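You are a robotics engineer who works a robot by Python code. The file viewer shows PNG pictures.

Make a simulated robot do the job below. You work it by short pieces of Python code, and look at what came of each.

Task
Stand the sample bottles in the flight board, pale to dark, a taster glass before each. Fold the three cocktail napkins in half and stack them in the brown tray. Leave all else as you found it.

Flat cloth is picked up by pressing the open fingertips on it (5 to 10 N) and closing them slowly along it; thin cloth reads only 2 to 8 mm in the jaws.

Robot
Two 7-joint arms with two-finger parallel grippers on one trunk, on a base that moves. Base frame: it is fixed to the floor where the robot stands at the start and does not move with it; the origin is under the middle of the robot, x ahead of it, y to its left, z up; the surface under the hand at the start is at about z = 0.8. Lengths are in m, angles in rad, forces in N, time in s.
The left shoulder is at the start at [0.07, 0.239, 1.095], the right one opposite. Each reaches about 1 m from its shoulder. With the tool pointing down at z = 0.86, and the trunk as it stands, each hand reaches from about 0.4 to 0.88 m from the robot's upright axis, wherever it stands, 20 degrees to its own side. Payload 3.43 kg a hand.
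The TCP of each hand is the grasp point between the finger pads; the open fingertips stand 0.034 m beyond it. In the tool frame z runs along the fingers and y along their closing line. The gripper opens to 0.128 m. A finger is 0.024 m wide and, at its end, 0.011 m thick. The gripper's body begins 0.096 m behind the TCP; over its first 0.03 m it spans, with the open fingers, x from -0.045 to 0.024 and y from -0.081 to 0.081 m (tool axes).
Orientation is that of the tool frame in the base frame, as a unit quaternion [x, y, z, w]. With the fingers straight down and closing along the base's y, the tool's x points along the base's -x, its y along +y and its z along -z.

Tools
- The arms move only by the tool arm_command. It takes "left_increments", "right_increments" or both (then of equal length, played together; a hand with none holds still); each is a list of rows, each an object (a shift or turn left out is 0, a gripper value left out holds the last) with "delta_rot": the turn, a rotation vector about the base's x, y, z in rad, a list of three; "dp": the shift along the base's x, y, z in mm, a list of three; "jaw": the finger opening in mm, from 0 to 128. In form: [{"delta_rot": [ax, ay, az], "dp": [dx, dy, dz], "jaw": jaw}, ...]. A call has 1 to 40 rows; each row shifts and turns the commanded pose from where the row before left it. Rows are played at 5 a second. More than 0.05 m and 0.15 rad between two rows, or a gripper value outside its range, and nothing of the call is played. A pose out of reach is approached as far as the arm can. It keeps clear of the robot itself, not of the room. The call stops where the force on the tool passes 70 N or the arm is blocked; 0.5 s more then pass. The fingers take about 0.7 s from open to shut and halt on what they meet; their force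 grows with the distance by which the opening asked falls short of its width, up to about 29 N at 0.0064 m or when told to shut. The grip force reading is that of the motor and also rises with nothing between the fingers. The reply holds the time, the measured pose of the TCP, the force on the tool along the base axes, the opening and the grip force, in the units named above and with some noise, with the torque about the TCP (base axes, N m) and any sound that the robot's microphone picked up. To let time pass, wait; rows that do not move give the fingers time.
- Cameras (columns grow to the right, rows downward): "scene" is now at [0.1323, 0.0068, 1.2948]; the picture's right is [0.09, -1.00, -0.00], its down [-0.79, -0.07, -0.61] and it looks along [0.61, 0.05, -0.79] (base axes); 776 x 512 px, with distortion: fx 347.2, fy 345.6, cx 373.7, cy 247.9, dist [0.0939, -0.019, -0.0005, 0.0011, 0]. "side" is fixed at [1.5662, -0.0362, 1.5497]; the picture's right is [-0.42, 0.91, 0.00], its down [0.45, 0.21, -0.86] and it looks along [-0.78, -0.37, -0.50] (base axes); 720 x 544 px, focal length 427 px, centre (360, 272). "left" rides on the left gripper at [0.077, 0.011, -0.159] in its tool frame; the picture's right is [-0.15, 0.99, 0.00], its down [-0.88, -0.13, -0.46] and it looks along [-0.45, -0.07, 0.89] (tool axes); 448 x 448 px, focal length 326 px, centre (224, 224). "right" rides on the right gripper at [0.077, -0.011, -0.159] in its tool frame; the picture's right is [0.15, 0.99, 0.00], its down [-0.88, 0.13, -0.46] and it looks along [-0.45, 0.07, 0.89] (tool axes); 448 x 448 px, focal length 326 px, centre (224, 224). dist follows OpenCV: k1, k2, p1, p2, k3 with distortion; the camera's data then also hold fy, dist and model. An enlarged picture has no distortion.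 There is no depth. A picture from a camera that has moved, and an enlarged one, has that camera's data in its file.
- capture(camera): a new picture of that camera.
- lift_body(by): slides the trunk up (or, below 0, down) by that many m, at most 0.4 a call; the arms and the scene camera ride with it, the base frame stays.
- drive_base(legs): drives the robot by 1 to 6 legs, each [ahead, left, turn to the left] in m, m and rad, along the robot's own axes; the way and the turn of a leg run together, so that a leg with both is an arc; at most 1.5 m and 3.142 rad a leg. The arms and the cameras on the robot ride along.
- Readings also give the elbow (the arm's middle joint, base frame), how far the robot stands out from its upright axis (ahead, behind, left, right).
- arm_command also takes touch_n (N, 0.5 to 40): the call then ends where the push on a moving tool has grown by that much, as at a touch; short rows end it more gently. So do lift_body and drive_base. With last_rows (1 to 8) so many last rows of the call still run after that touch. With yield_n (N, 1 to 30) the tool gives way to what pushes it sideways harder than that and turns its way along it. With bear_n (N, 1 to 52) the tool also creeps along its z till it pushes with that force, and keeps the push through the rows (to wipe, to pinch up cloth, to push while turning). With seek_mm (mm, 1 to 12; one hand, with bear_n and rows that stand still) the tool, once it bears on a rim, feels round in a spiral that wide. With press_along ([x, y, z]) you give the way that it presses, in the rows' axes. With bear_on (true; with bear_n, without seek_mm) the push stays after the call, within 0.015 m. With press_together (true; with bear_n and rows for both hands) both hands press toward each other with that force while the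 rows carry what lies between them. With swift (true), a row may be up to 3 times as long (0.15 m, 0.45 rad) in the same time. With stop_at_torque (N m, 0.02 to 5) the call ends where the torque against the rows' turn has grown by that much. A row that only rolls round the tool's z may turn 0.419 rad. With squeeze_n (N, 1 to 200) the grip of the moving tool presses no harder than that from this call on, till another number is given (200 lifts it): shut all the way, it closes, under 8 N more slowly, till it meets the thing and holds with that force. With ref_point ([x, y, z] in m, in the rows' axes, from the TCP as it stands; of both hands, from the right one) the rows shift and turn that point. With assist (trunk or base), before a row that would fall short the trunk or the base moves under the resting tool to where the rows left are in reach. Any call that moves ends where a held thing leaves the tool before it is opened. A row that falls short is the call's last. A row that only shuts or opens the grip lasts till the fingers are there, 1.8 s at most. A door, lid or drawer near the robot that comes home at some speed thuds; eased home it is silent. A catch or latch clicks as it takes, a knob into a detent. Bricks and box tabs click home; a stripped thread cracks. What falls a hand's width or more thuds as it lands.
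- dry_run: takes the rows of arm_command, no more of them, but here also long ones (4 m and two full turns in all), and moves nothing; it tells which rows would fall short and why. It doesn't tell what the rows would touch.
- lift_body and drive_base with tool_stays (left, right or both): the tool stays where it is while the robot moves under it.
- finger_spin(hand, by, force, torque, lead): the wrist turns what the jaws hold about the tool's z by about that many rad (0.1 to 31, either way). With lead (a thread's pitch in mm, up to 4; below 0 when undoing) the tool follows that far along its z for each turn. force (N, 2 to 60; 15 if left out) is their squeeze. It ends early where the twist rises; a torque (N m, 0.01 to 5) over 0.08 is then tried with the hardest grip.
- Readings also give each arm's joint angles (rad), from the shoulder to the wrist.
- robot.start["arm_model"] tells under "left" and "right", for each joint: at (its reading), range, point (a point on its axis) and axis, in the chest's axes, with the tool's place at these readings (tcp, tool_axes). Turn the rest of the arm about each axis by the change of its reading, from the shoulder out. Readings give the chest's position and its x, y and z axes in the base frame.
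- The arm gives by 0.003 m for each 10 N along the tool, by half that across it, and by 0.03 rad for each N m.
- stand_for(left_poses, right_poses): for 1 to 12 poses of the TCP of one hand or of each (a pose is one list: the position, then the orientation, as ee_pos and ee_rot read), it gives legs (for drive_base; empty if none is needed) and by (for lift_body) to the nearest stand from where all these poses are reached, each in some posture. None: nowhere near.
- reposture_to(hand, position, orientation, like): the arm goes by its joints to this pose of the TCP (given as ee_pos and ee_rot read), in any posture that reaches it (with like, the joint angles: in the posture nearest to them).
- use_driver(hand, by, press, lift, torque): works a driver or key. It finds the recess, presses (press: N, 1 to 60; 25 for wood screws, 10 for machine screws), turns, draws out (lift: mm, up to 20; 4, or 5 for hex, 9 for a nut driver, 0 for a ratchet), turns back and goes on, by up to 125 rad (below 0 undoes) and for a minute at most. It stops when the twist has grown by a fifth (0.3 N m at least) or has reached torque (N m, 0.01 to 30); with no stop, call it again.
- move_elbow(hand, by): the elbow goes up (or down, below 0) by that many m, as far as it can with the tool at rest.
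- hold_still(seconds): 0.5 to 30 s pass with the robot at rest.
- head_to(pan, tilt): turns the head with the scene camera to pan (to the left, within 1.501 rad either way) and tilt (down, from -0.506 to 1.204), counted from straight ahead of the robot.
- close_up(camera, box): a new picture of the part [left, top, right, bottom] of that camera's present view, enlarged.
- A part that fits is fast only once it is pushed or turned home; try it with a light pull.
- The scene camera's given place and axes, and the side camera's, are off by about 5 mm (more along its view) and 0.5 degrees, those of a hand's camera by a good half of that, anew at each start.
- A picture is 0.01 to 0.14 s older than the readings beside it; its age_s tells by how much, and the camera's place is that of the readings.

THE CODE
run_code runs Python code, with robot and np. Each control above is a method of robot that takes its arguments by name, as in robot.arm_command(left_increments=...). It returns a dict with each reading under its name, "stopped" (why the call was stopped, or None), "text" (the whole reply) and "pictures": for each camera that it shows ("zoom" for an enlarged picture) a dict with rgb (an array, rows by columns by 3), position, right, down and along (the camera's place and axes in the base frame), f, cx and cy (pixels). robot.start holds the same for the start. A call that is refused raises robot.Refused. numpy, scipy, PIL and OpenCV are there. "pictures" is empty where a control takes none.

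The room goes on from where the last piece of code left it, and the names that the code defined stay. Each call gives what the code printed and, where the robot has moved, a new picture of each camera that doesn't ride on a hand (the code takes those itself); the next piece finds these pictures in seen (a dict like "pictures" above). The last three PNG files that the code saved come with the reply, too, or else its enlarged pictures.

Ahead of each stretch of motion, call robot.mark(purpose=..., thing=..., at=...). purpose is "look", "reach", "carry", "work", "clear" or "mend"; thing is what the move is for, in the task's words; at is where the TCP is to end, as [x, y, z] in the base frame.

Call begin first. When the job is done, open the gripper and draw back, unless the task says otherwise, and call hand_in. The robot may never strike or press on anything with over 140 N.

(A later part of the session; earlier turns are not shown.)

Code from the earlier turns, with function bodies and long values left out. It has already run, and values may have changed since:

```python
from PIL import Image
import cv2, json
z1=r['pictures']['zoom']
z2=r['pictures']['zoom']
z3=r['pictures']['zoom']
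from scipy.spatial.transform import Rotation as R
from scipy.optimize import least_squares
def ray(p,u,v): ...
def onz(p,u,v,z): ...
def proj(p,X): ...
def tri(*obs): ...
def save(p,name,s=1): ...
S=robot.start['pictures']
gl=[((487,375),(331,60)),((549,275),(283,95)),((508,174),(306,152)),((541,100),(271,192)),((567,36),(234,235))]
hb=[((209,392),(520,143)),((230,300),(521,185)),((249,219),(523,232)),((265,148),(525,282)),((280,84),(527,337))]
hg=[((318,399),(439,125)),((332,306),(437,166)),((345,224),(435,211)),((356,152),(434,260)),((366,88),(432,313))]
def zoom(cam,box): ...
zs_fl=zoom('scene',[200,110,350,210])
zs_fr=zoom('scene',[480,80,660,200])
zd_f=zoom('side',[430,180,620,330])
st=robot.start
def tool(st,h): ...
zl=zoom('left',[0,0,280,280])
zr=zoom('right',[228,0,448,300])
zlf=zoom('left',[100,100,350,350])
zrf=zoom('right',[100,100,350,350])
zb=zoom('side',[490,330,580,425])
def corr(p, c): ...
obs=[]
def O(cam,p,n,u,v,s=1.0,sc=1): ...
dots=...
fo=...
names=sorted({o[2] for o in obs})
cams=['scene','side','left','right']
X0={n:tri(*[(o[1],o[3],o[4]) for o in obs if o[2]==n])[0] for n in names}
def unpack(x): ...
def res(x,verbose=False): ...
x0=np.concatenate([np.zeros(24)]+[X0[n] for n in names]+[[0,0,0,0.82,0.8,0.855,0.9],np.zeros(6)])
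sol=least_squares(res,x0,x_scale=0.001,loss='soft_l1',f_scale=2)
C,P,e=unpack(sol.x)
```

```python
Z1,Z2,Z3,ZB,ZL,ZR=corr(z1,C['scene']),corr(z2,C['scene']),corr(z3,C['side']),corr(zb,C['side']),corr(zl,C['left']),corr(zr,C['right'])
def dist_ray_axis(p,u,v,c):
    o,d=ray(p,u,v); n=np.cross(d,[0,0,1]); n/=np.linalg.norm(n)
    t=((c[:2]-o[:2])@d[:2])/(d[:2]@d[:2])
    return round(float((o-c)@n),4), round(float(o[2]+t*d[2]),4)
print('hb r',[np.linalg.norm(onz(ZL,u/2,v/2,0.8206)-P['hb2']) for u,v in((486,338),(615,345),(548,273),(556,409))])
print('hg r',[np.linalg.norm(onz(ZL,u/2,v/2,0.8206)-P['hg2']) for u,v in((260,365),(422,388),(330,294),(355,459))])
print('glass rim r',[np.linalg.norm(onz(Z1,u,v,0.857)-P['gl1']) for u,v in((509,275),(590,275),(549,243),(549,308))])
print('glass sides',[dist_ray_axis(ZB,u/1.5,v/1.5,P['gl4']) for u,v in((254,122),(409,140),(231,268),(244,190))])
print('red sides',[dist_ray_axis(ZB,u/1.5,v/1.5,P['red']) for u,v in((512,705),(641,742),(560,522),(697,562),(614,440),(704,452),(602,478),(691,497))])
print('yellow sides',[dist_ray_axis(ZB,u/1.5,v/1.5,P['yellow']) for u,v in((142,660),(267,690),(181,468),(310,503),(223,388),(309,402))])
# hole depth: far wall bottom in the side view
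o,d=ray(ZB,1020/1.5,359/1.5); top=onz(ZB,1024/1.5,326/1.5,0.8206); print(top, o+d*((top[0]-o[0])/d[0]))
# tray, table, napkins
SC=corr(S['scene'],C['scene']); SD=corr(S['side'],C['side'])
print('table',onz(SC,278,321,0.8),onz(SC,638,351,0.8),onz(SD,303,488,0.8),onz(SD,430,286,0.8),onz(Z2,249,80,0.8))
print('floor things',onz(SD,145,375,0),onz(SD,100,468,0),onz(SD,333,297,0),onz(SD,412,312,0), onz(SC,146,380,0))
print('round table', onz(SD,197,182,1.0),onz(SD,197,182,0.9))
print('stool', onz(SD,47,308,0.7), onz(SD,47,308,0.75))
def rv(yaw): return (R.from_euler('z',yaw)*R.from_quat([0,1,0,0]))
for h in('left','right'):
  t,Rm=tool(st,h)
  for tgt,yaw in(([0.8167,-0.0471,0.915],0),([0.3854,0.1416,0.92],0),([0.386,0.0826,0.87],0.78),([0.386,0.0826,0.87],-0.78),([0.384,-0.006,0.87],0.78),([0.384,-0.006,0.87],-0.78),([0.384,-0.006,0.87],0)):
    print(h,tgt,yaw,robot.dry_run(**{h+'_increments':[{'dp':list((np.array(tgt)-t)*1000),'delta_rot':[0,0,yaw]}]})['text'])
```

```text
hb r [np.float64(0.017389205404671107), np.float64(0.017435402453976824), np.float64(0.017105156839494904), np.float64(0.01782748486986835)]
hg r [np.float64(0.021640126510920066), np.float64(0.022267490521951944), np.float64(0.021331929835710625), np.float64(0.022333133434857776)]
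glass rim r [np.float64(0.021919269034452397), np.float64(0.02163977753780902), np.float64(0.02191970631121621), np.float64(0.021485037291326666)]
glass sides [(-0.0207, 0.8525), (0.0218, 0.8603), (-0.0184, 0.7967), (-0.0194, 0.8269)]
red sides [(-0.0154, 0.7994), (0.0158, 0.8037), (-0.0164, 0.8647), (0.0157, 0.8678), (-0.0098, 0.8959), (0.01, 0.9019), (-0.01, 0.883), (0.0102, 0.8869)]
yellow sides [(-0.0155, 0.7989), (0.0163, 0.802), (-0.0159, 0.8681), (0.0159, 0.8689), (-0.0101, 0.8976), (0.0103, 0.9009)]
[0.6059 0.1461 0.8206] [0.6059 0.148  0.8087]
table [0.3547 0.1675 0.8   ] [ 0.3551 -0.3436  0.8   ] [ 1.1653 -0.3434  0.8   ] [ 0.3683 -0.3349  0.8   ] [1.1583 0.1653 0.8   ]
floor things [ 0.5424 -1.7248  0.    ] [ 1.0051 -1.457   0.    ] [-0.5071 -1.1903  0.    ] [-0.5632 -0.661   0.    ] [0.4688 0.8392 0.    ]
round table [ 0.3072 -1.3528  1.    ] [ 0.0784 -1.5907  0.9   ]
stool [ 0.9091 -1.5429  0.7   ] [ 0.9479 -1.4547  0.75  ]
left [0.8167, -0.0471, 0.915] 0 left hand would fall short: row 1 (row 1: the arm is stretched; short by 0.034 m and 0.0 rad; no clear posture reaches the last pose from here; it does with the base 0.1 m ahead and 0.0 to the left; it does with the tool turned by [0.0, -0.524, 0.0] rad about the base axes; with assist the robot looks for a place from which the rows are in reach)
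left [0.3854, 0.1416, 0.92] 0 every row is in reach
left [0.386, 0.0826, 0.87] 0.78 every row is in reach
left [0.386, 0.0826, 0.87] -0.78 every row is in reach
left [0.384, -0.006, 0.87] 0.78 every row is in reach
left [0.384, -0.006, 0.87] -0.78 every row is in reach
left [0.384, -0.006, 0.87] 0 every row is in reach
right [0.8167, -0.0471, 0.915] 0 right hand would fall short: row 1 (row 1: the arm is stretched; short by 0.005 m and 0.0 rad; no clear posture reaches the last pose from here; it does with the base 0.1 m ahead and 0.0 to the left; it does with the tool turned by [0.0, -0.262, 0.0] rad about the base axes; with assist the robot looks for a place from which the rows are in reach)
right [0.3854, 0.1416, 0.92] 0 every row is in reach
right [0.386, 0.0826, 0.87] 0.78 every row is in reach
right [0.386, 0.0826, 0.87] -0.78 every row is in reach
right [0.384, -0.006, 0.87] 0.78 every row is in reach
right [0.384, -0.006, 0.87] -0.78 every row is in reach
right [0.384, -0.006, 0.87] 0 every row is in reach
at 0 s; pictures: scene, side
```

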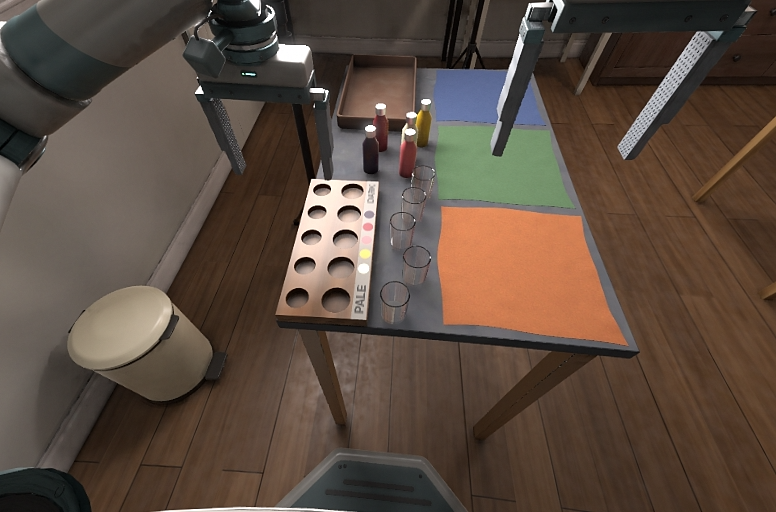

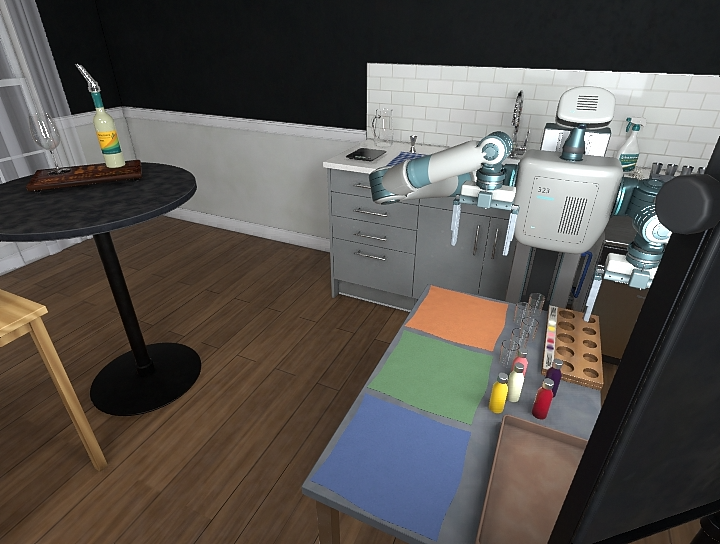

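```python
from scipy.spatial.transform import Slerp
from scipy.ndimage import gaussian_filter1d
cur=dict(robot.start)
def upd(r):
    global cur
    for k,v in r.items():
        if k!='pictures': cur[k]=v
    return r
def pose(h): return np.array(cur[h+'_ee_pos']),R.from_quat(cur[h+'_ee_rot'])
def ori(yaw=0,lean=0,leanyaw=None):
    # fingers down, closing along y turned by yaw; lean>0: fingers point forward (about the closing line)
    return R.from_euler('z',yaw)*R.from_euler('y',-lean)*R.from_quat([0,1,0,0])
jawcmd={'left':128.,'right':128.}
def dense(start,wps,blend=0.04):
    # start,wps: (pos,rot,jaw); polyline with rounded corners
    pts=[np.array(start[0],float)]+[np.array(w[0],float) for w in wps]
    rots=[start[1]]; jaws=[start[2]]
    for w in wps:
        rots.append(w[1] if len(w)>1 and w[1] is not None else rots[-1])
        jaws.append(w[2] if len(w)>2 and w[2] is not None else jaws[-1])
    L=[max(np.linalg.norm(b-a),0.3*(rb*ra.inv()).magnitude(),1e-4) for a,b,ra,rb in zip(pts,pts[1:],rots,rots[1:])]
    s=np.concatenate([[0],np.cumsum(L)]); ss=np.linspace(0,s[-1],600)
    Pp=np.stack([np.interp(ss,s,[p[k] for p in pts]) for k in range(3)],1)
    for i in range(1,len(pts)-1):
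        b=blend[i-1] if hasattr(blend,'__len__') else blend
        b0=min(b,L[i-1]*(0.5 if i>1 else 0.9)); b1=min(b,L[i]*(0.5 if i<len(pts)-2 else 0.9))
        if b<=0: continue
        A=pts[i]+(pts[i-1]-pts[i])*b0/L[i-1]; B=pts[i]+(pts[i+1]-pts[i])*b1/L[i]
        m=(ss>s[i]-b0)&(ss<s[i]+b1); u=((ss[m]-(s[i]-b0))/(b0+b1))[:,None]
        Pp[m]=(1-u)**2*A+2*u*(1-u)*pts[i]+u*u*B
    Rr=Slerp(s,R.concatenate(rots))(np.clip(ss,0,s[-1])); J=np.interp(ss,s,jaws)
    ds=np.maximum(np.linalg.norm(np.diff(Pp,axis=0),axis=1),0.3*(Rr[1:]*Rr[:-1].inv()).magnitude())+1e-9
    return np.concatenate([[0],np.cumsum(ds)]),Pp,Rr,J
def profile(n,ramp=2.5):
    k=np.arange(n)+0.5; w=np.minimum(1,np.minimum(k/ramp,(n-k)/ramp)); w=np.sin(w*np.pi/2)
    return np.concatenate([[0],np.cumsum(w)])/w.sum()
def nrows(L,step,ramp=2.5):
    n=2
    while np.diff(profile(n,ramp)).max()*L>step: n+=1
    return n
def rows_from(D,n,ramp=2.5):
    s,Pp,Rr,J=D; q=np.clip(profile(n,ramp)*s[-1],0,s[-1])
    p=np.stack([np.interp(q,s,Pp[:,k]) for k in range(3)],1); r=Slerp(s,Rr)(q); j=np.interp(q,s,J)
    rows=[]
    for i in range(n):
        row={'dp':[float(v) for v in (p[i+1]-p[i])*1000],'delta_rot':[float(v) for v in (r[i+1]*r[i].inv()).as_rotvec()]}
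        if abs(j[i+1]-j[i])>1e-6: row['jaw']=float(np.clip(j[i+1],0,128))
        rows.append(row)
    return rows
def plan(step=0.04,blend=0.04,start=None,ramp=2.5,**hw):
    Ds={h:dense(start[h] if start else (*pose(h),jawcmd[h]),w,blend) for h,w in hw.items()}
    n=max(nrows(D[0][-1],step,ramp) for D in Ds.values())
    return {h+'_increments':rows_from(D,n,ramp) for h,D in Ds.items()}
def show(r,hs=('left','right')):
    print('t',r['t'],'stopped:',r['stopped'])
    for h in hs:
        print(' ',h,r[h+'_ee_pos'],'rv',(R.from_quat(r[h+'_ee_rot'])*ori().inv()).as_rotvec(),'F',r[h+'_force'],'w',r[h+'_gripper_width'],'g',r[h+'_grip_force'])
    known=('t:','left_','right_','trunk travel','robot x','stands out','chest','head pan')
    for l in r['text'].split('\n'):
        if l.strip() and not l.startswith(known): print('  >',l)
def run(rows,**kw):
    r=upd(robot.arm_command(**rows,**kw))
    for h in('left','right'):
        for row in rows.get(h+'_increments',[]):
            if 'jaw' in row: jawcmd[h]=row['jaw']
    show(r,[h for h in('left','right') if h+'_increments' in rows]); return r
def pic(cam,box=None):
    p=robot.capture(camera=cam)['pictures'][cam] if box is None else zoom(cam,box)
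    return corr(p,C[cam])
def circ(c,r,n=48):
    a=np.linspace(0,2*np.pi,n); return np.array(c)+np.stack([r*np.cos(a),r*np.sin(a),0*a],1)
def overlay(p,curves,name,s=2):
    im=np.array(Image.fromarray(p['rgb']).resize((p['rgb'].shape[1]*s,p['rgb'].shape[0]*s),Image.LANCZOS))
    for c in curves:
        for u,v in proj(p,c):
            if abs(u)<5000 and abs(v)<5000: cv2.circle(im,(int(round(u*s)),int(round(v*s))),1,(0,255,255),-1)
    Image.fromarray(im).save(name)
order=['white','yellow','pink','red','purple']
def at(n,z): return np.array([P[n][0],P[n][1],z])
for i,(n,yaw,lean) in enumerate((('white',0,0),('yellow',-0.3,0.3),('yellow',0,0.35),('red',0,0),('white',0,0.15),('red',0,0.15))):
    k=order.index(n); o=ori(yaw,lean); t0,r0=pose('left')
    w=[at(n,0.96),at(n,0.88),at(n,0.94),at(n,1.0),at(f'hb{k}',1.0),at(f'hb{k}',0.888)]
    rows=[];pp=t0
    for j,x in enumerate(w):
        rows.append({'dp':list((x-pp)*1000),'delta_rot':list((o*r0.inv()).as_rotvec()) if j==0 else [0,0,0]});pp=x
    print(n,yaw,lean,robot.dry_run(left_increments=rows)['text'])
```

```text
white 0 0 every row is in reach
yellow -0.3 0.3 every row is in reach
yellow 0 0.35 every row is in reach
red 0 0 every row is in reach
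white 0 0.15 left hand would fall short: row 6 (row 6: joint 4 at its end (1 is at the shoulder); short by 0.063 m and 0.0 rad; the last pose is in reach with the trunk moved by -0.1 m; with assist the robot looks for a place from which the rows are in reach)
red 0 0.15 every row is in reach
at 0 s; pictures: scene, side
```

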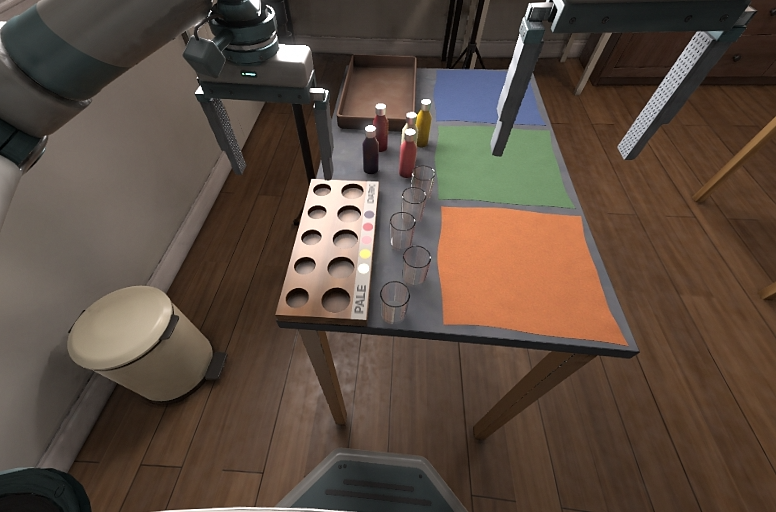

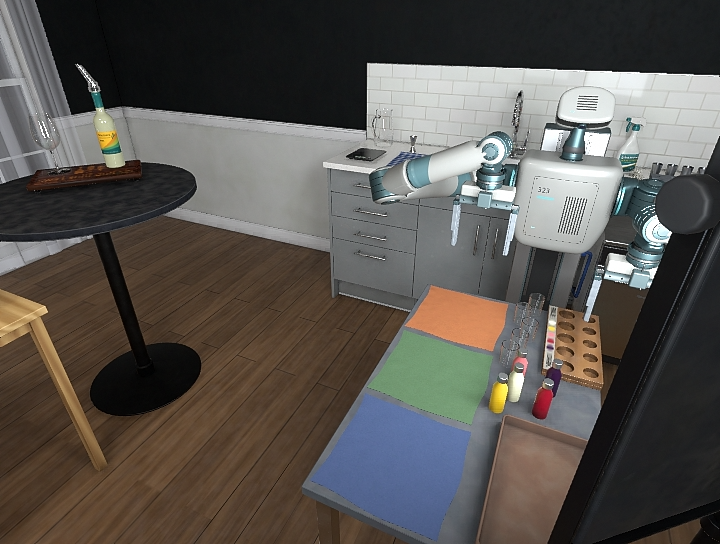

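```python
robot.mark(purpose='reach',thing='white sample bottle',at=list(at('white',0.88)))
r=run(plan(left=[(at('white',0.965)+[-0.01,0.01,0],ori(),48),(at('white',0.945),ori(),48)],step=0.045,blend=0.03))
print(r['text'])
p=pic('left'); pz=pic('left',[100,100,350,350])
cv=[]
for n in order: cv+= [circ(at(n,0.8994),0.010),circ(at(n,0.80),0.0157)]
cv+=[circ(P[f'gl{i}'],0.0215) for i in range(5)]
overlay(p,cv,'a.png'); overlay(pz,cv,'b.png')
```

```text
t 3.2 stopped: None
  left [0.7656, -0.0171, 0.9445] rv [ 0.002 -0.002  0.   ] F [0.3, -0.7, -0.1] w 0.0482 g 0.0
  > left joints allow a turn about the tool's z of: [3.665, -2.269]
t: 3.2
left_ee_pos: [0.7656, -0.0171, 0.9445]
left_ee_rot: [0.0, 1.0, 0.001, 0.001]
left_force: [0.3, -0.7, -0.1]
left_moment: [-0.01, -0.02, -0.03]
left_gripper_width: 0.0482
left_grip_force: 0.0
left_joint angles: [1.658, -0.045, -1.436, 0.709, 1.522, -1.717, 0.754]
left_elbow: [0.4965, 0.1869, 1.1372]
right_ee_pos: [0.4899, -0.1822, 1.0618]
right_ee_rot: [0.001, 1.0, 0.001, 0.0]
right_force: [0.3, -0.8, -0.2]
right_moment: [0.01, 0.0, -0.01]
right_gripper_width: 0.1282
right_grip_force: 0.0
right_joint angles: [1.684, 0.656, -1.098, 2.026, -1.229, 2.007, -1.672]
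right_elbow: [0.4214, -0.4792, 1.1486]
left joints allow a turn about the tool's z of: [3.665, -2.269]
trunk travel left (down, up): [-0.575, 0.365]
robot x, y, heading: [-0.0016, -0.0029, 0.004]
stands out: [0.82, 0.299, 0.301, 0.56]
chest position: [0.0052, -0.001, 1.0934]
chest axes: [[1.0, 0.0, -0.0048], [0.0, 1.0, 0.001], [0.0048, -0.0011, 1.0]]
head pan, tilt: [0.089, 0.911]
at 3 s; pictures: scene, side, a.png, b.png
```

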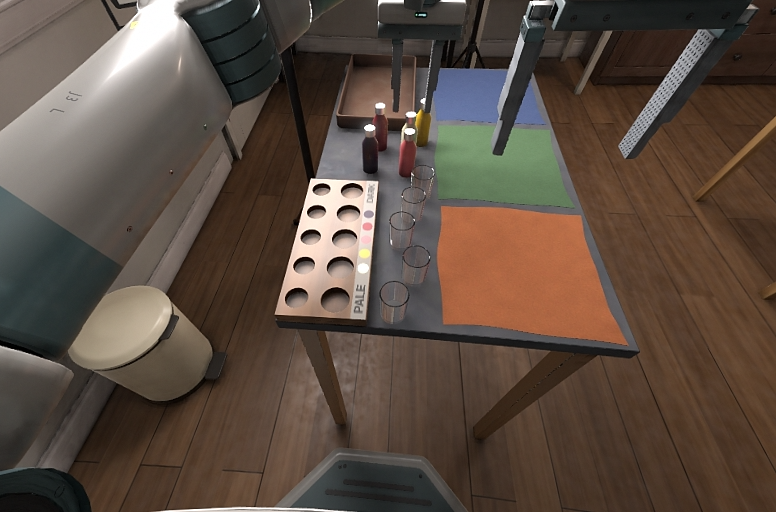

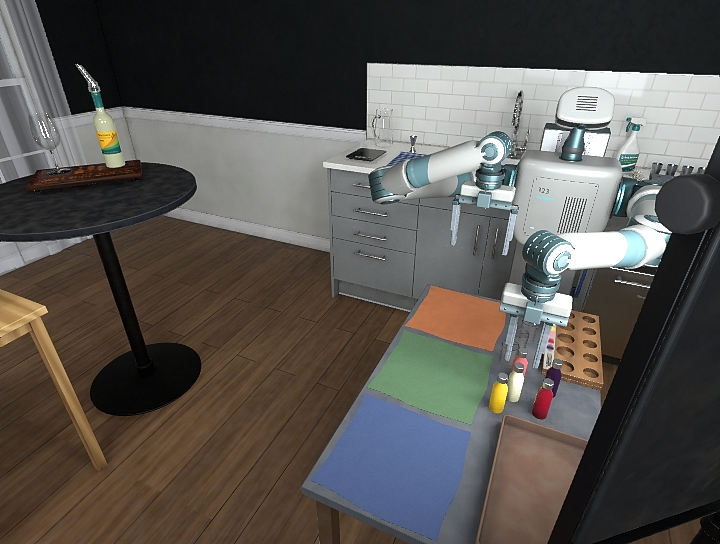

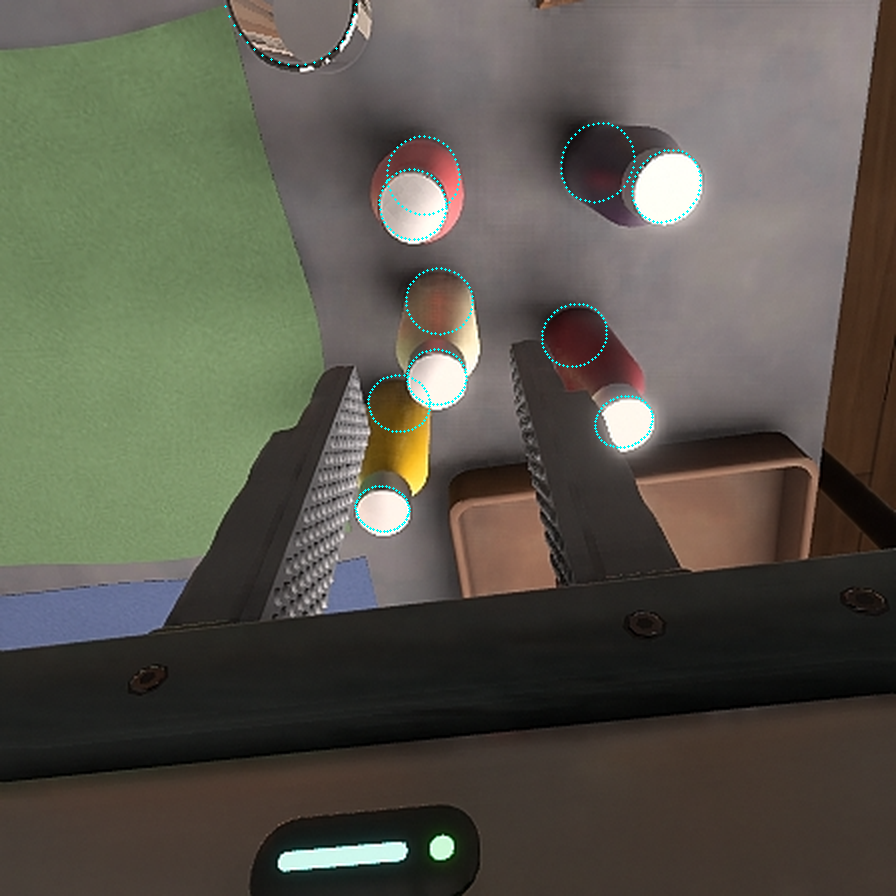

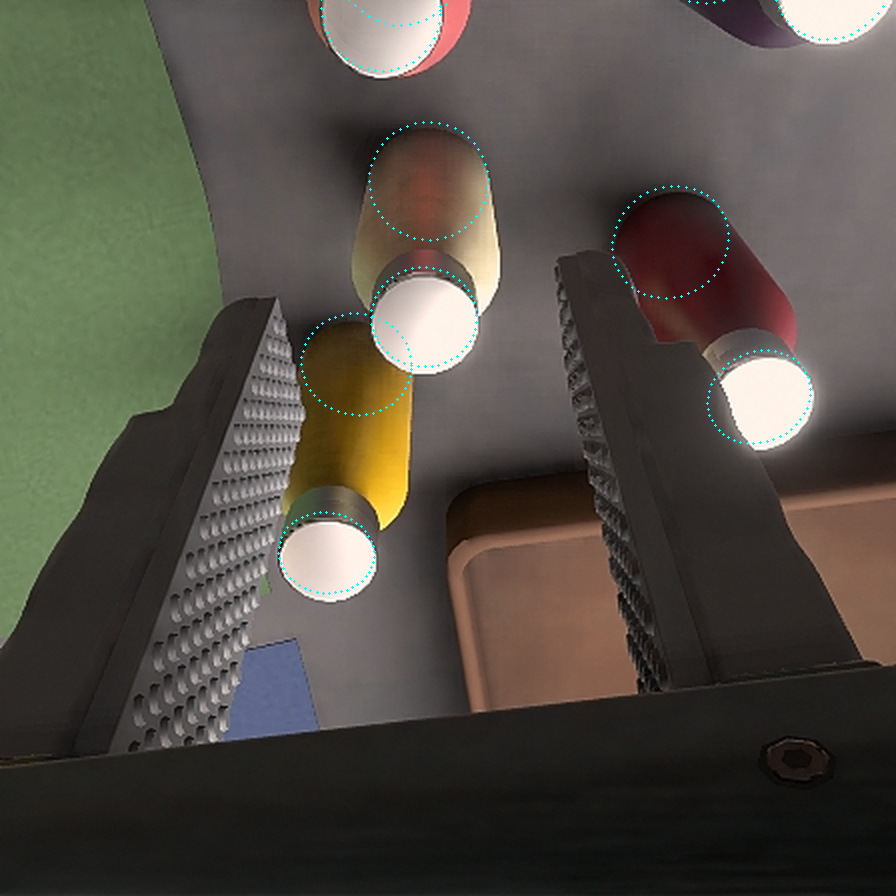

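```python
B={}
for n,pp,uv in(('white',pz,(426,324)),('yellow',pz,(329,561)),('red',pz,(762,403)),('pink',p,(414,207)),('purple',p,(667,188))):
    B[n]=onz(pp,uv[0]/2,uv[1]/2,0.8994); print(n,B[n],B[n]-P[n])
for n in order: P[n]=0.75*B[n]+0.25*P[n]
rows=plan(left=[(at('white',0.935),ori(),48),(at('white',0.88),ori(),48)],step=0.025,blend=0.01,ramp=1.5)
r=run(rows)
p=pic('left',[100,100,350,350]); overlay(p,[circ(at('white',0.8994),0.010),circ(at('white',0.80),0.0157)],'a.png')
```

```text
white [ 0.769  -0.0184  0.8994] [0.0013 0.0002 0.    ]
yellow [ 0.8186 -0.0468  0.8994] [ 0.002   0.0002 -0.    ]
red [0.7952 0.0443 0.8994] [0.0013 0.0006 0.    ]
pink [ 0.7127 -0.0168  0.8994] [0.0006 0.0003 0.    ]
purple [0.7186 0.0585 0.8994] [0.0005 0.0003 0.    ]
t 4.5 stopped: None
  left [0.7694, -0.0212, 0.8793] rv [ 0.002 -0.002  0.   ] F [-0.2, 0.8, -0.3] w 0.0482 g 0.1
  > left joints allow a turn about the tool's z of: [3.665, -2.269]
at 5 s; pictures: scene, side, a.png
```

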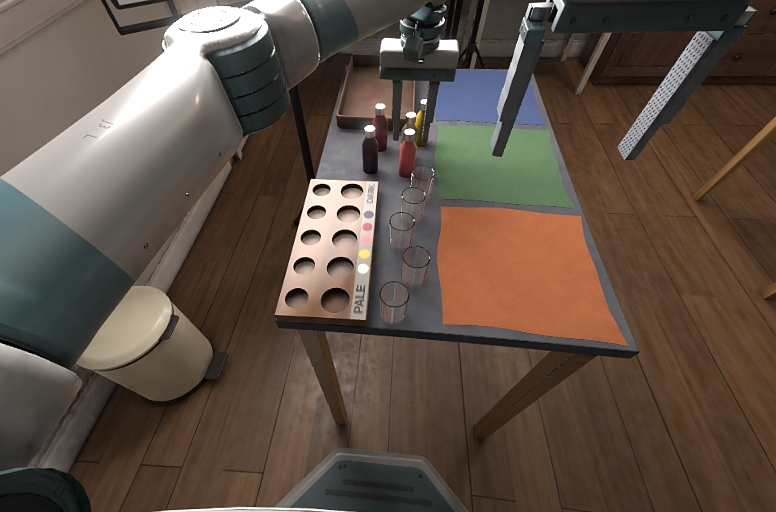

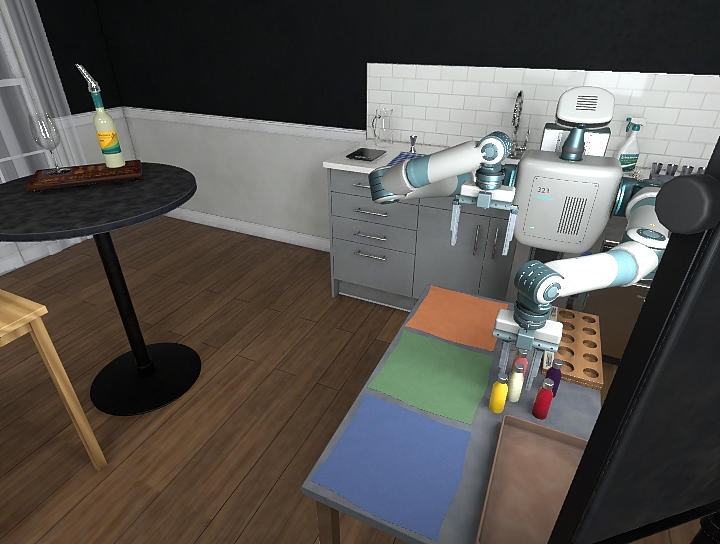

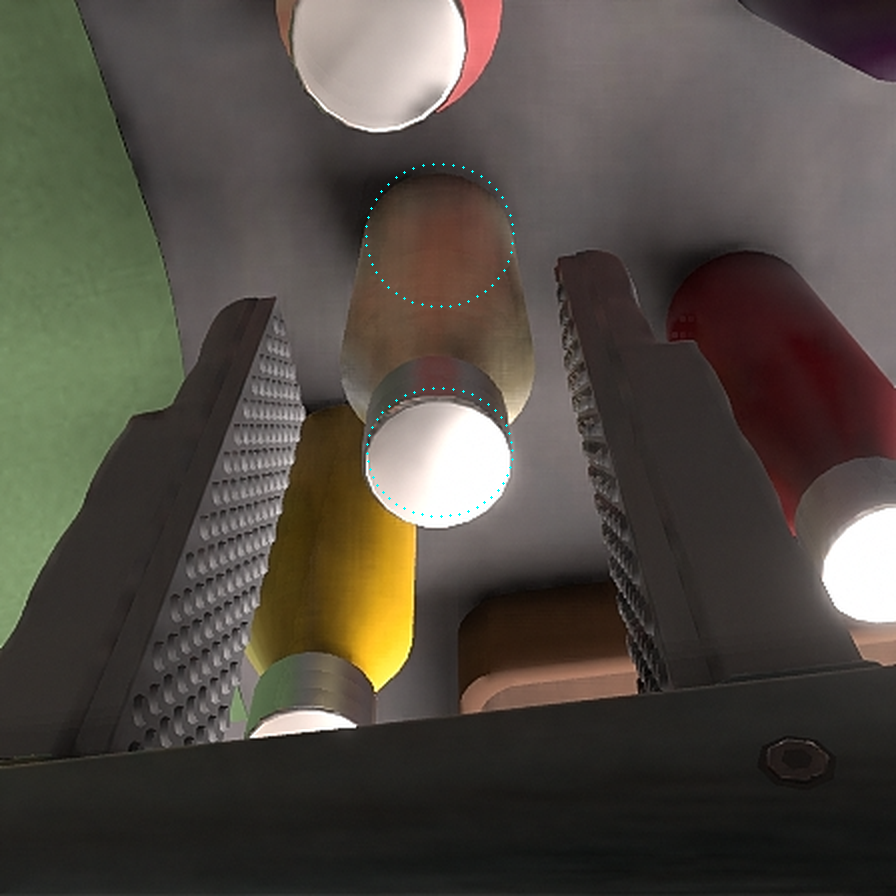

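```python
for i in range(4):
    r=robot.capture(camera='left'); q=r['pictures']['left']
    print([k for k in r if k!='pictures'] if i==0 else '', r.get('t'), r.get('left_ee_pos'), q['position'], q['along'], q['age_s'])
print(cur['text'])
print(p['position'],tri((p,439/2,464/2),(pz,426/2,324/2),(Z2,458,233),(ZB,408/1.5,305/1.5)), onz(p,439/2,464/2,0.8994))
p2=pic('left',[100,100,350,350]); overlay(p2,[circ(at('white',0.8994),0.010),circ(at('white',0.80),0.0157)],'a.png')
```

```text
['stopped', 'text', 'taken'] None None [ 0.6932 -0.0109  1.0392] [ 0.454  -0.0643 -0.8887] 0.051
 None None [ 0.6932 -0.0109  1.0392] [ 0.454  -0.0643 -0.8887] 0.051
 None None [ 0.6932 -0.0109  1.0392] [ 0.454  -0.0643 -0.8887] 0.051
 None None [ 0.6932 -0.0109  1.0392] [ 0.454  -0.0643 -0.8887] 0.051
t: 4.5
left_ee_pos: [0.7694, -0.0212, 0.8793]
left_ee_rot: [0.0, 1.0, 0.001, 0.001]
left_force: [-0.2, 0.8, -0.3]
left_moment: [0.02, -0.01, 0.0]
left_gripper_width: 0.0482
left_grip_force: 0.1
left_joint angles: [1.58, -0.051, -1.485, 0.702, 1.504, -1.628, 0.75]
left_elbow: [0.4973, 0.1842, 1.1018]
right_ee_pos: [0.4898, -0.1825, 1.0615]
right_ee_rot: [0.001, 1.0, 0.001, 0.0]
right_force: [1.0, -0.3, 0.5]
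right_moment: [0.02, 0.02, 0.01]
right_gripper_width: 0.1282
right_grip_force: 0.0
right_joint angles: [1.682, 0.656, -1.098, 2.028, -1.23, 2.005, -1.672]
right_elbow: [0.4214, -0.4792, 1.1486]
left joints allow a turn about the tool's z of: [3.665, -2.269]
trunk travel left (down, up): [-0.575, 0.365]
robot x, y, heading: [-0.0016, -0.0029, 0.004]
stands out: [0.824, 0.299, 0.301, 0.56]
chest position: [0.0053, -0.0015, 1.0951]
chest axes: [[1.0, 0.0, -0.0048], [0.0, 1.0, 0.0012], [0.0048, -0.0012, 1.0]]
head pan, tilt: [0.089, 0.911]
[ 0.6946 -0.0072  1.0422] (array([ 0.769 , -0.0186,  0.8997]), [0.001, 0.0002, 0.001, 0.0005]) [ 0.7703 -0.0188  0.8994]
at 5 s; pictures: a.png
```

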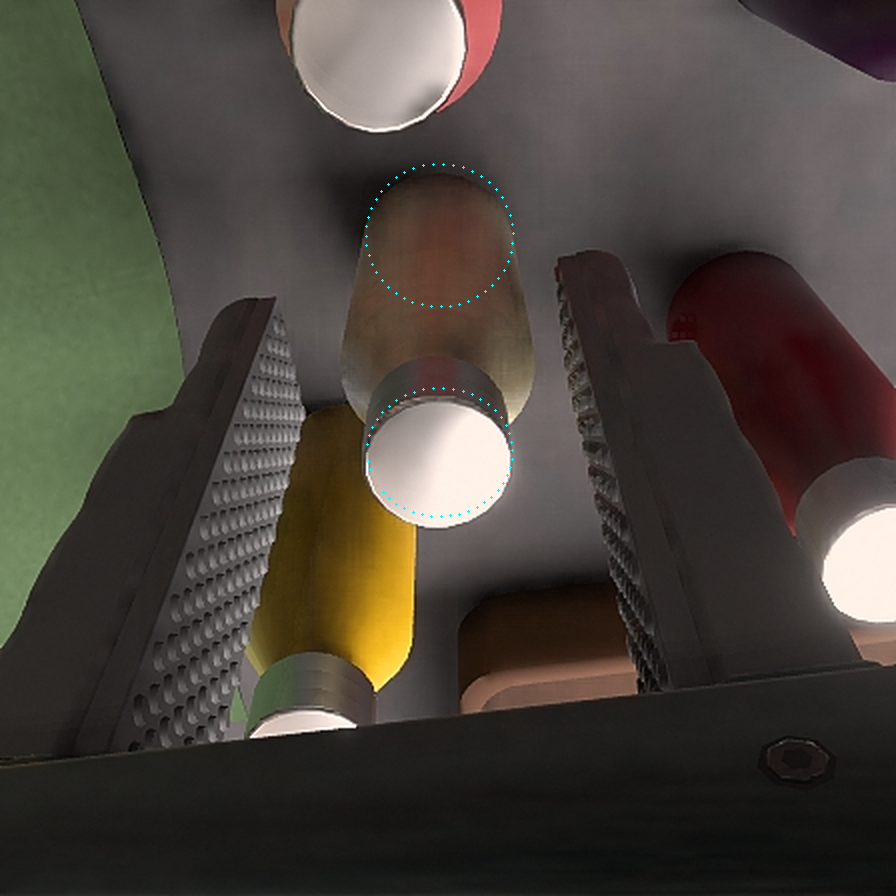

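```python
cmd={'left':[np.array([0.7708,-0.0200,0.8805]),ori()],'right':[np.array(st['right_ee_pos']),R.from_quat(st['right_ee_rot'])]}
def plan(step=0.04,blend=0.04,ramp=2.5,**hw):
    Ds={h:dense((cmd[h][0],cmd[h][1],jawcmd[h]),w,blend) for h,w in hw.items()}
    n=max(nrows(D[0][-1],step,ramp) for D in Ds.values())
    return {h+'_increments':rows_from(D,n,ramp) for h,D in Ds.items()}
def run(rows,**kw):
    r=upd(robot.arm_command(**rows,**kw))
    for h in('left','right'):
        for row in rows.get(h+'_increments',[]):
            if 'jaw' in row: jawcmd[h]=row['jaw']
            cmd[h][0]=cmd[h][0]+np.array(row.get('dp',[0,0,0]))/1000
            cmd[h][1]=R.from_rotvec(row.get('delta_rot',[0,0,0]))*cmd[h][1]
        if h+'_increments' in rows and (r['stopped'] or np.linalg.norm(cmd[h][0]-pose(h)[0])>0.008):
            print('  (resync',h,cmd[h][0]-pose(h)[0],')'); cmd[h]=list(pose(h))
    hs=[h for h in('left','right') if h+'_increments' in rows]
    show(r,hs)
    for h in hs: print('  err mm',h,((pose(h)[0]-cmd[h][0])*1000).round(1))
    return r
def show(r,hs=('left','right')):
    print('t',r['t'],'stopped:',r['stopped'])
    for h in hs:
        print(' ',h,r[h+'_ee_pos'],'rv',(R.from_quat(r[h+'_ee_rot'])*ori().inv()).as_rotvec().round(3),'F',r[h+'_force'],'w',r[h+'_gripper_width'],'g',r[h+'_grip_force'])
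    known=('t:','left_','right_','trunk travel','robot x','stands out','chest','head pan','left joints allow','right joints allow')
    for l in r['text'].split('\n'):
        if l.strip() and not l.startswith(known): print('  >',l)
r=run({'left_increments':[{'dp':[0,1.5,0],'jaw':40},{'jaw':0}]},squeeze_n=15)
p=pic('left',[140,120,310,290]); t,Rm=tool(cur,'left')
overlay(p,[circ([t[0],t[1],0.8994],0.010),circ([t[0],t[1],0.80],0.0157)],'a.png')
```

```text
t 6.0 stopped: None
  left [0.77, -0.0189, 0.8803] rv [ 0.     0.002 -0.002] F [0.0, -0.7, -0.5] w 0.0313 g 13.7
  err mm left [-0.8 -0.4 -0.2]
at 6 s; pictures: scene, side, a.png
```

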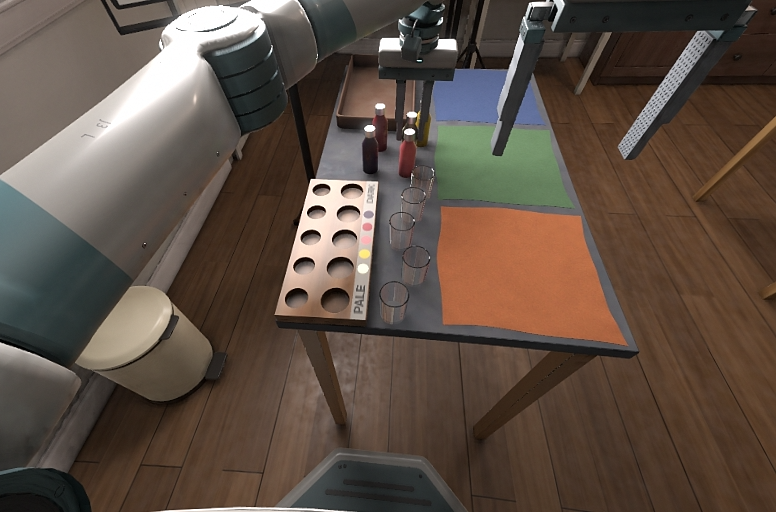

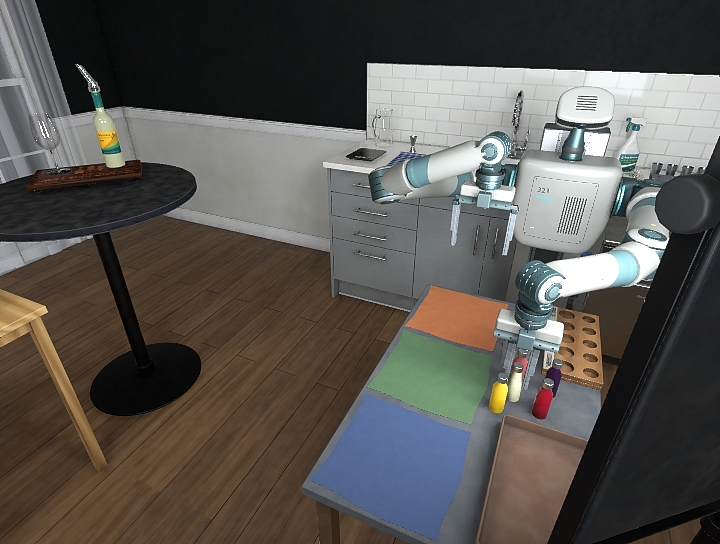

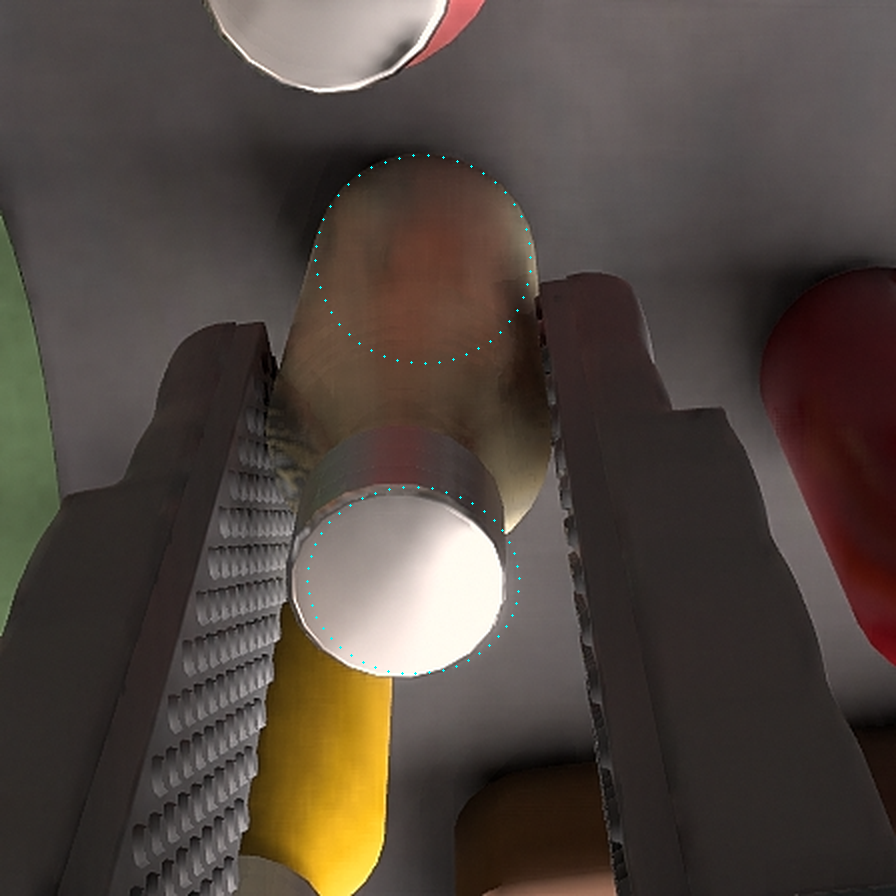

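```python
robot.mark(purpose='carry',thing='white sample bottle',at=list(at('hb0',0.889)))
c=cmd['left'][0]
rows=plan(left=[([c[0],c[1],1.0],),([0.66,0.05,1.0],),(at('hb0',0.955),),(at('hb0',0.907),)],step=0.045,blend=[0.035,0.05,0.03],ramp=3.5)
print(len(rows['left_increments']), robot.dry_run(**rows)['text'])
r=run(rows)
def look_hole(h,hole,rh,dz,rb,off=(0,0),box=[140,100,310,270]):
    p=pic(h,box); t,Rm=tool(cur,h)
    overlay(p,[circ(P[hole],rh),circ([t[0]+off[0],t[1]+off[1],t[2]-dz],rb,24)],'a.png'); return p
p=look_hole('left','hb0',0.0175,0.0803,0.0157)
q=pic('scene',[260,250,350,320]); t,Rm=tool(cur,'left'); overlay(q,[circ(P['hb0'],0.0175),circ([t[0],t[1],t[2]-0.0803],0.0157,24)],'b.png',1)
q2=pic('side',[560,290,620,340]); overlay(q2,[circ(P['hb0'],0.0175),circ([t[0],t[1],t[2]-0.0803],0.0157,24)],'c.png',1)
```

```text
16 every row is in reach
t 10.4 stopped: None
  left [0.3841, 0.1386, 0.9076] rv [ 0.002  0.002 -0.002] F [-0.5, 0.0, -0.7] w 0.0313 g 14.6
  err mm left [-1.3 -3.   0.6]
at 10 s; pictures: scene, side, a.png, b.png, c.png
```

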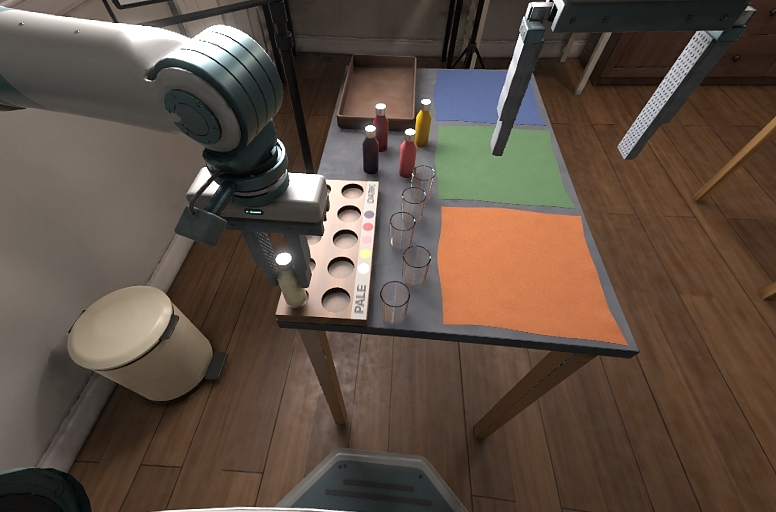

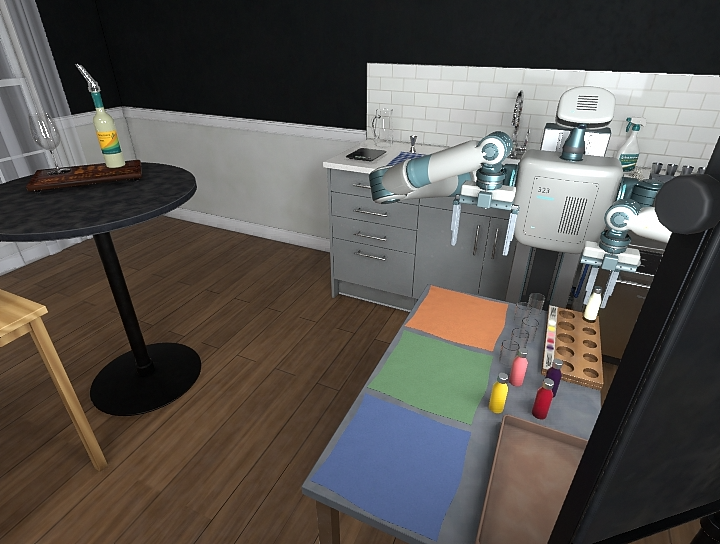

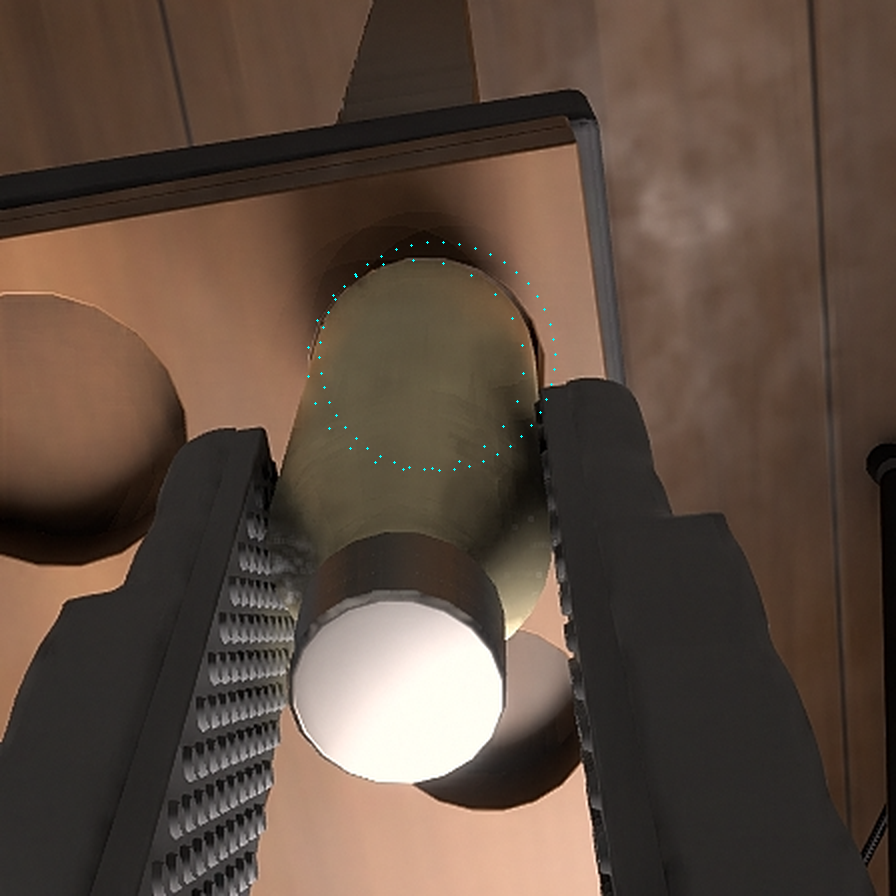

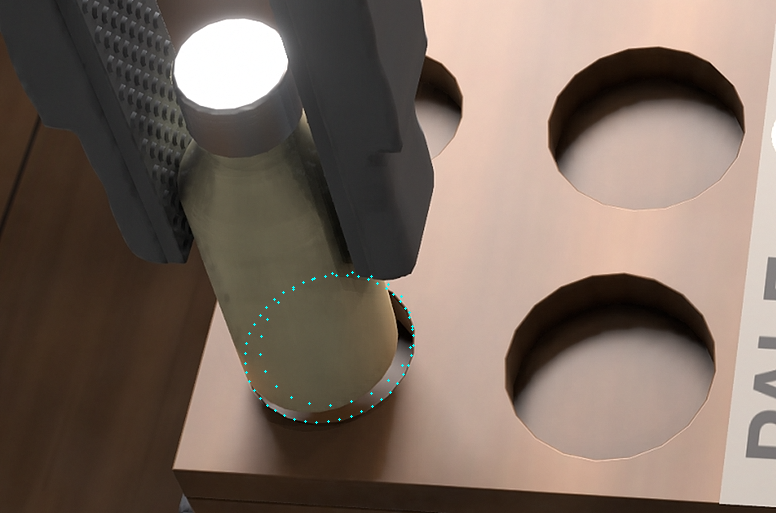

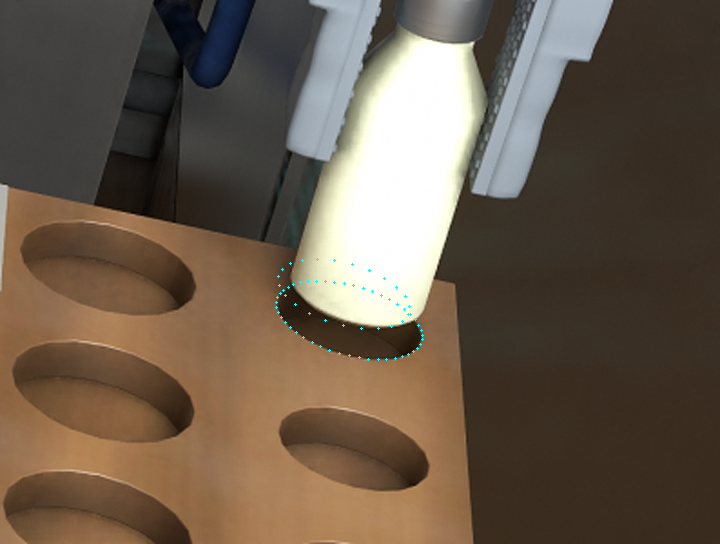

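```python
p=look_hole('left','hb0',0.0175,0.0803,0.0157); print(p['position'],p['age_s'])
overlay(p,[circ(P['hb0'],0.0175),circ(P['hg0'],0.0218),circ(P['hb1'],0.0175)],'a.png')
q=pic('scene',[260,250,350,320]); q2=pic('side',[560,290,620,340])
t,Rm=tool(cur,'left')
def fitc(pp,pts,z,r,c0):
    X=np.array([onz(pp,u,v,z) for u,v in pts]); return X
Xs=fitc(q,[(315,411),(280,405),(350,404),(380,381),(396,345),(255,385)],0.8273,0,0)
Xd=fitc(q2,[(293,282),(320,311),(355,324),(390,327),(415,321)],0.8273,0,0)
for X in (Xs,Xd,np.vstack([Xs,Xd])):
    s=least_squares(lambda c:np.linalg.norm(X[:,:2]-c,axis=1)-0.0157,t[:2]); print(s.x,s.fun)
overlay(q,[circ(P['hb0'],0.0175),circ([*s.x,0.8273],0.0157,24)],'b.png',1)
overlay(q2,[circ(P['hb0'],0.0175),circ([*s.x,0.8273],0.0157,24)],'c.png',1)
```

```text
[0.3099 0.1534 1.0687] 0.028
[0.3824 0.1413] [-0.0001 -0.0001  0.0003  0.0001 -0.0003 -0.0001]
[0.3822 0.1419] [-0.0002  0.0002  0.     -0.0003  0.0001]
[0.3823 0.1416] [-0.0002 -0.0003  0.0004  0.0003  0.     -0.0004 -0.0006 -0.0001 -0.0001
 -0.0002  0.0003]
at 10 s; pictures: a.png, b.png, c.png
```

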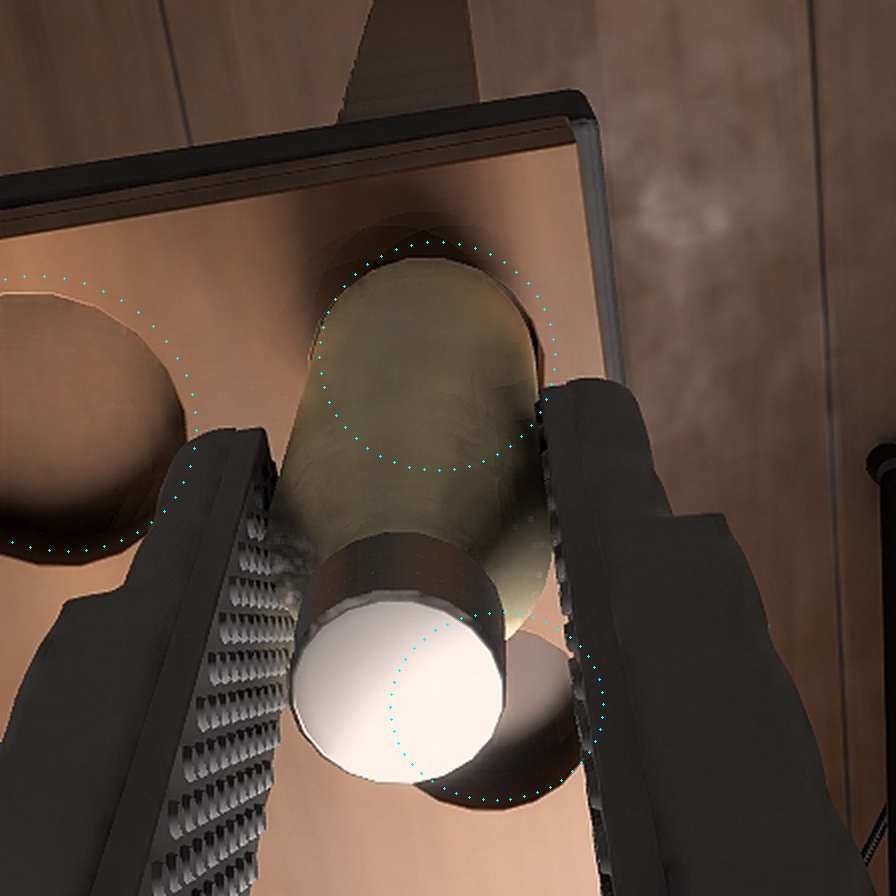

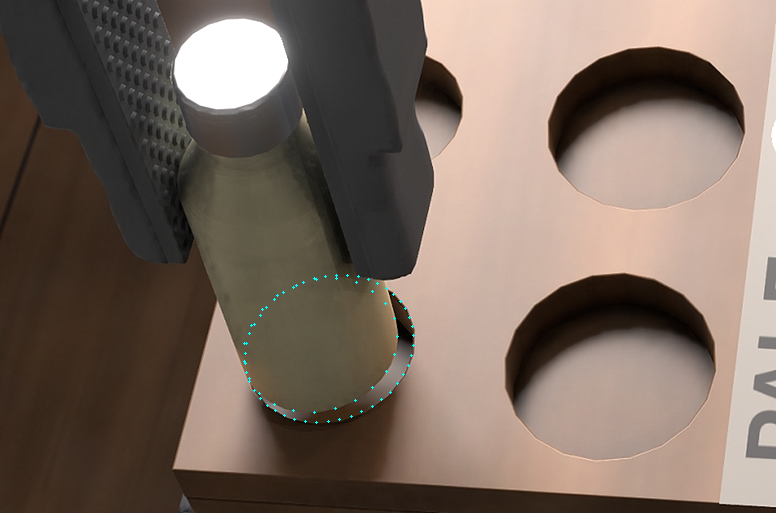

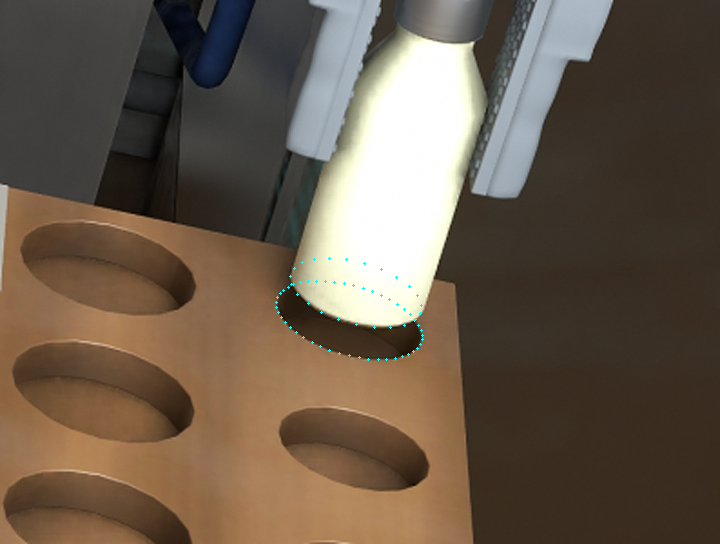

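```python
def lower(h,dxy,first,total,touch=4):
    rows=[{'dp':[dxy[0]*0.7,dxy[1]*0.7,-first*0.4]},{'dp':[dxy[0]*0.3,dxy[1]*0.3,-first*0.6]}]
    rest=total-first; n=int(np.ceil(rest/4.0))
    rows+=[{'dp':[0,0,-rest/n]} for _ in range(n)]
    return run({h+'_increments':rows},touch_n=touch)
r=lower('left',(3.1,0.2),3,19.5)
q=pic('scene',[260,250,350,320]); q2=pic('side',[560,290,620,340]); save(q,'b.png'); save(q2,'c.png')
```

```text
(resync left [ 0.0001  0.0007 -0.0023] )
t 12.5 stopped: stopped in row 7 (left hand): the force on the tool changed by as much as was asked; the commanded pose now lies on the row's line, as far along as the tool got
  left [0.3884, 0.1411, 0.8898] rv [0.004 0.004 0.002] F [0.4, 0.6, -0.8] w 0.0313 g 13.6
  > stopped in row 7 (left hand): the force on the tool changed by as much as was asked; the commanded pose now lies on the row's line, as far along as the tool got
  err mm left [0. 0. 0.]
at 13 s; pictures: scene, side, b.png, c.png
```

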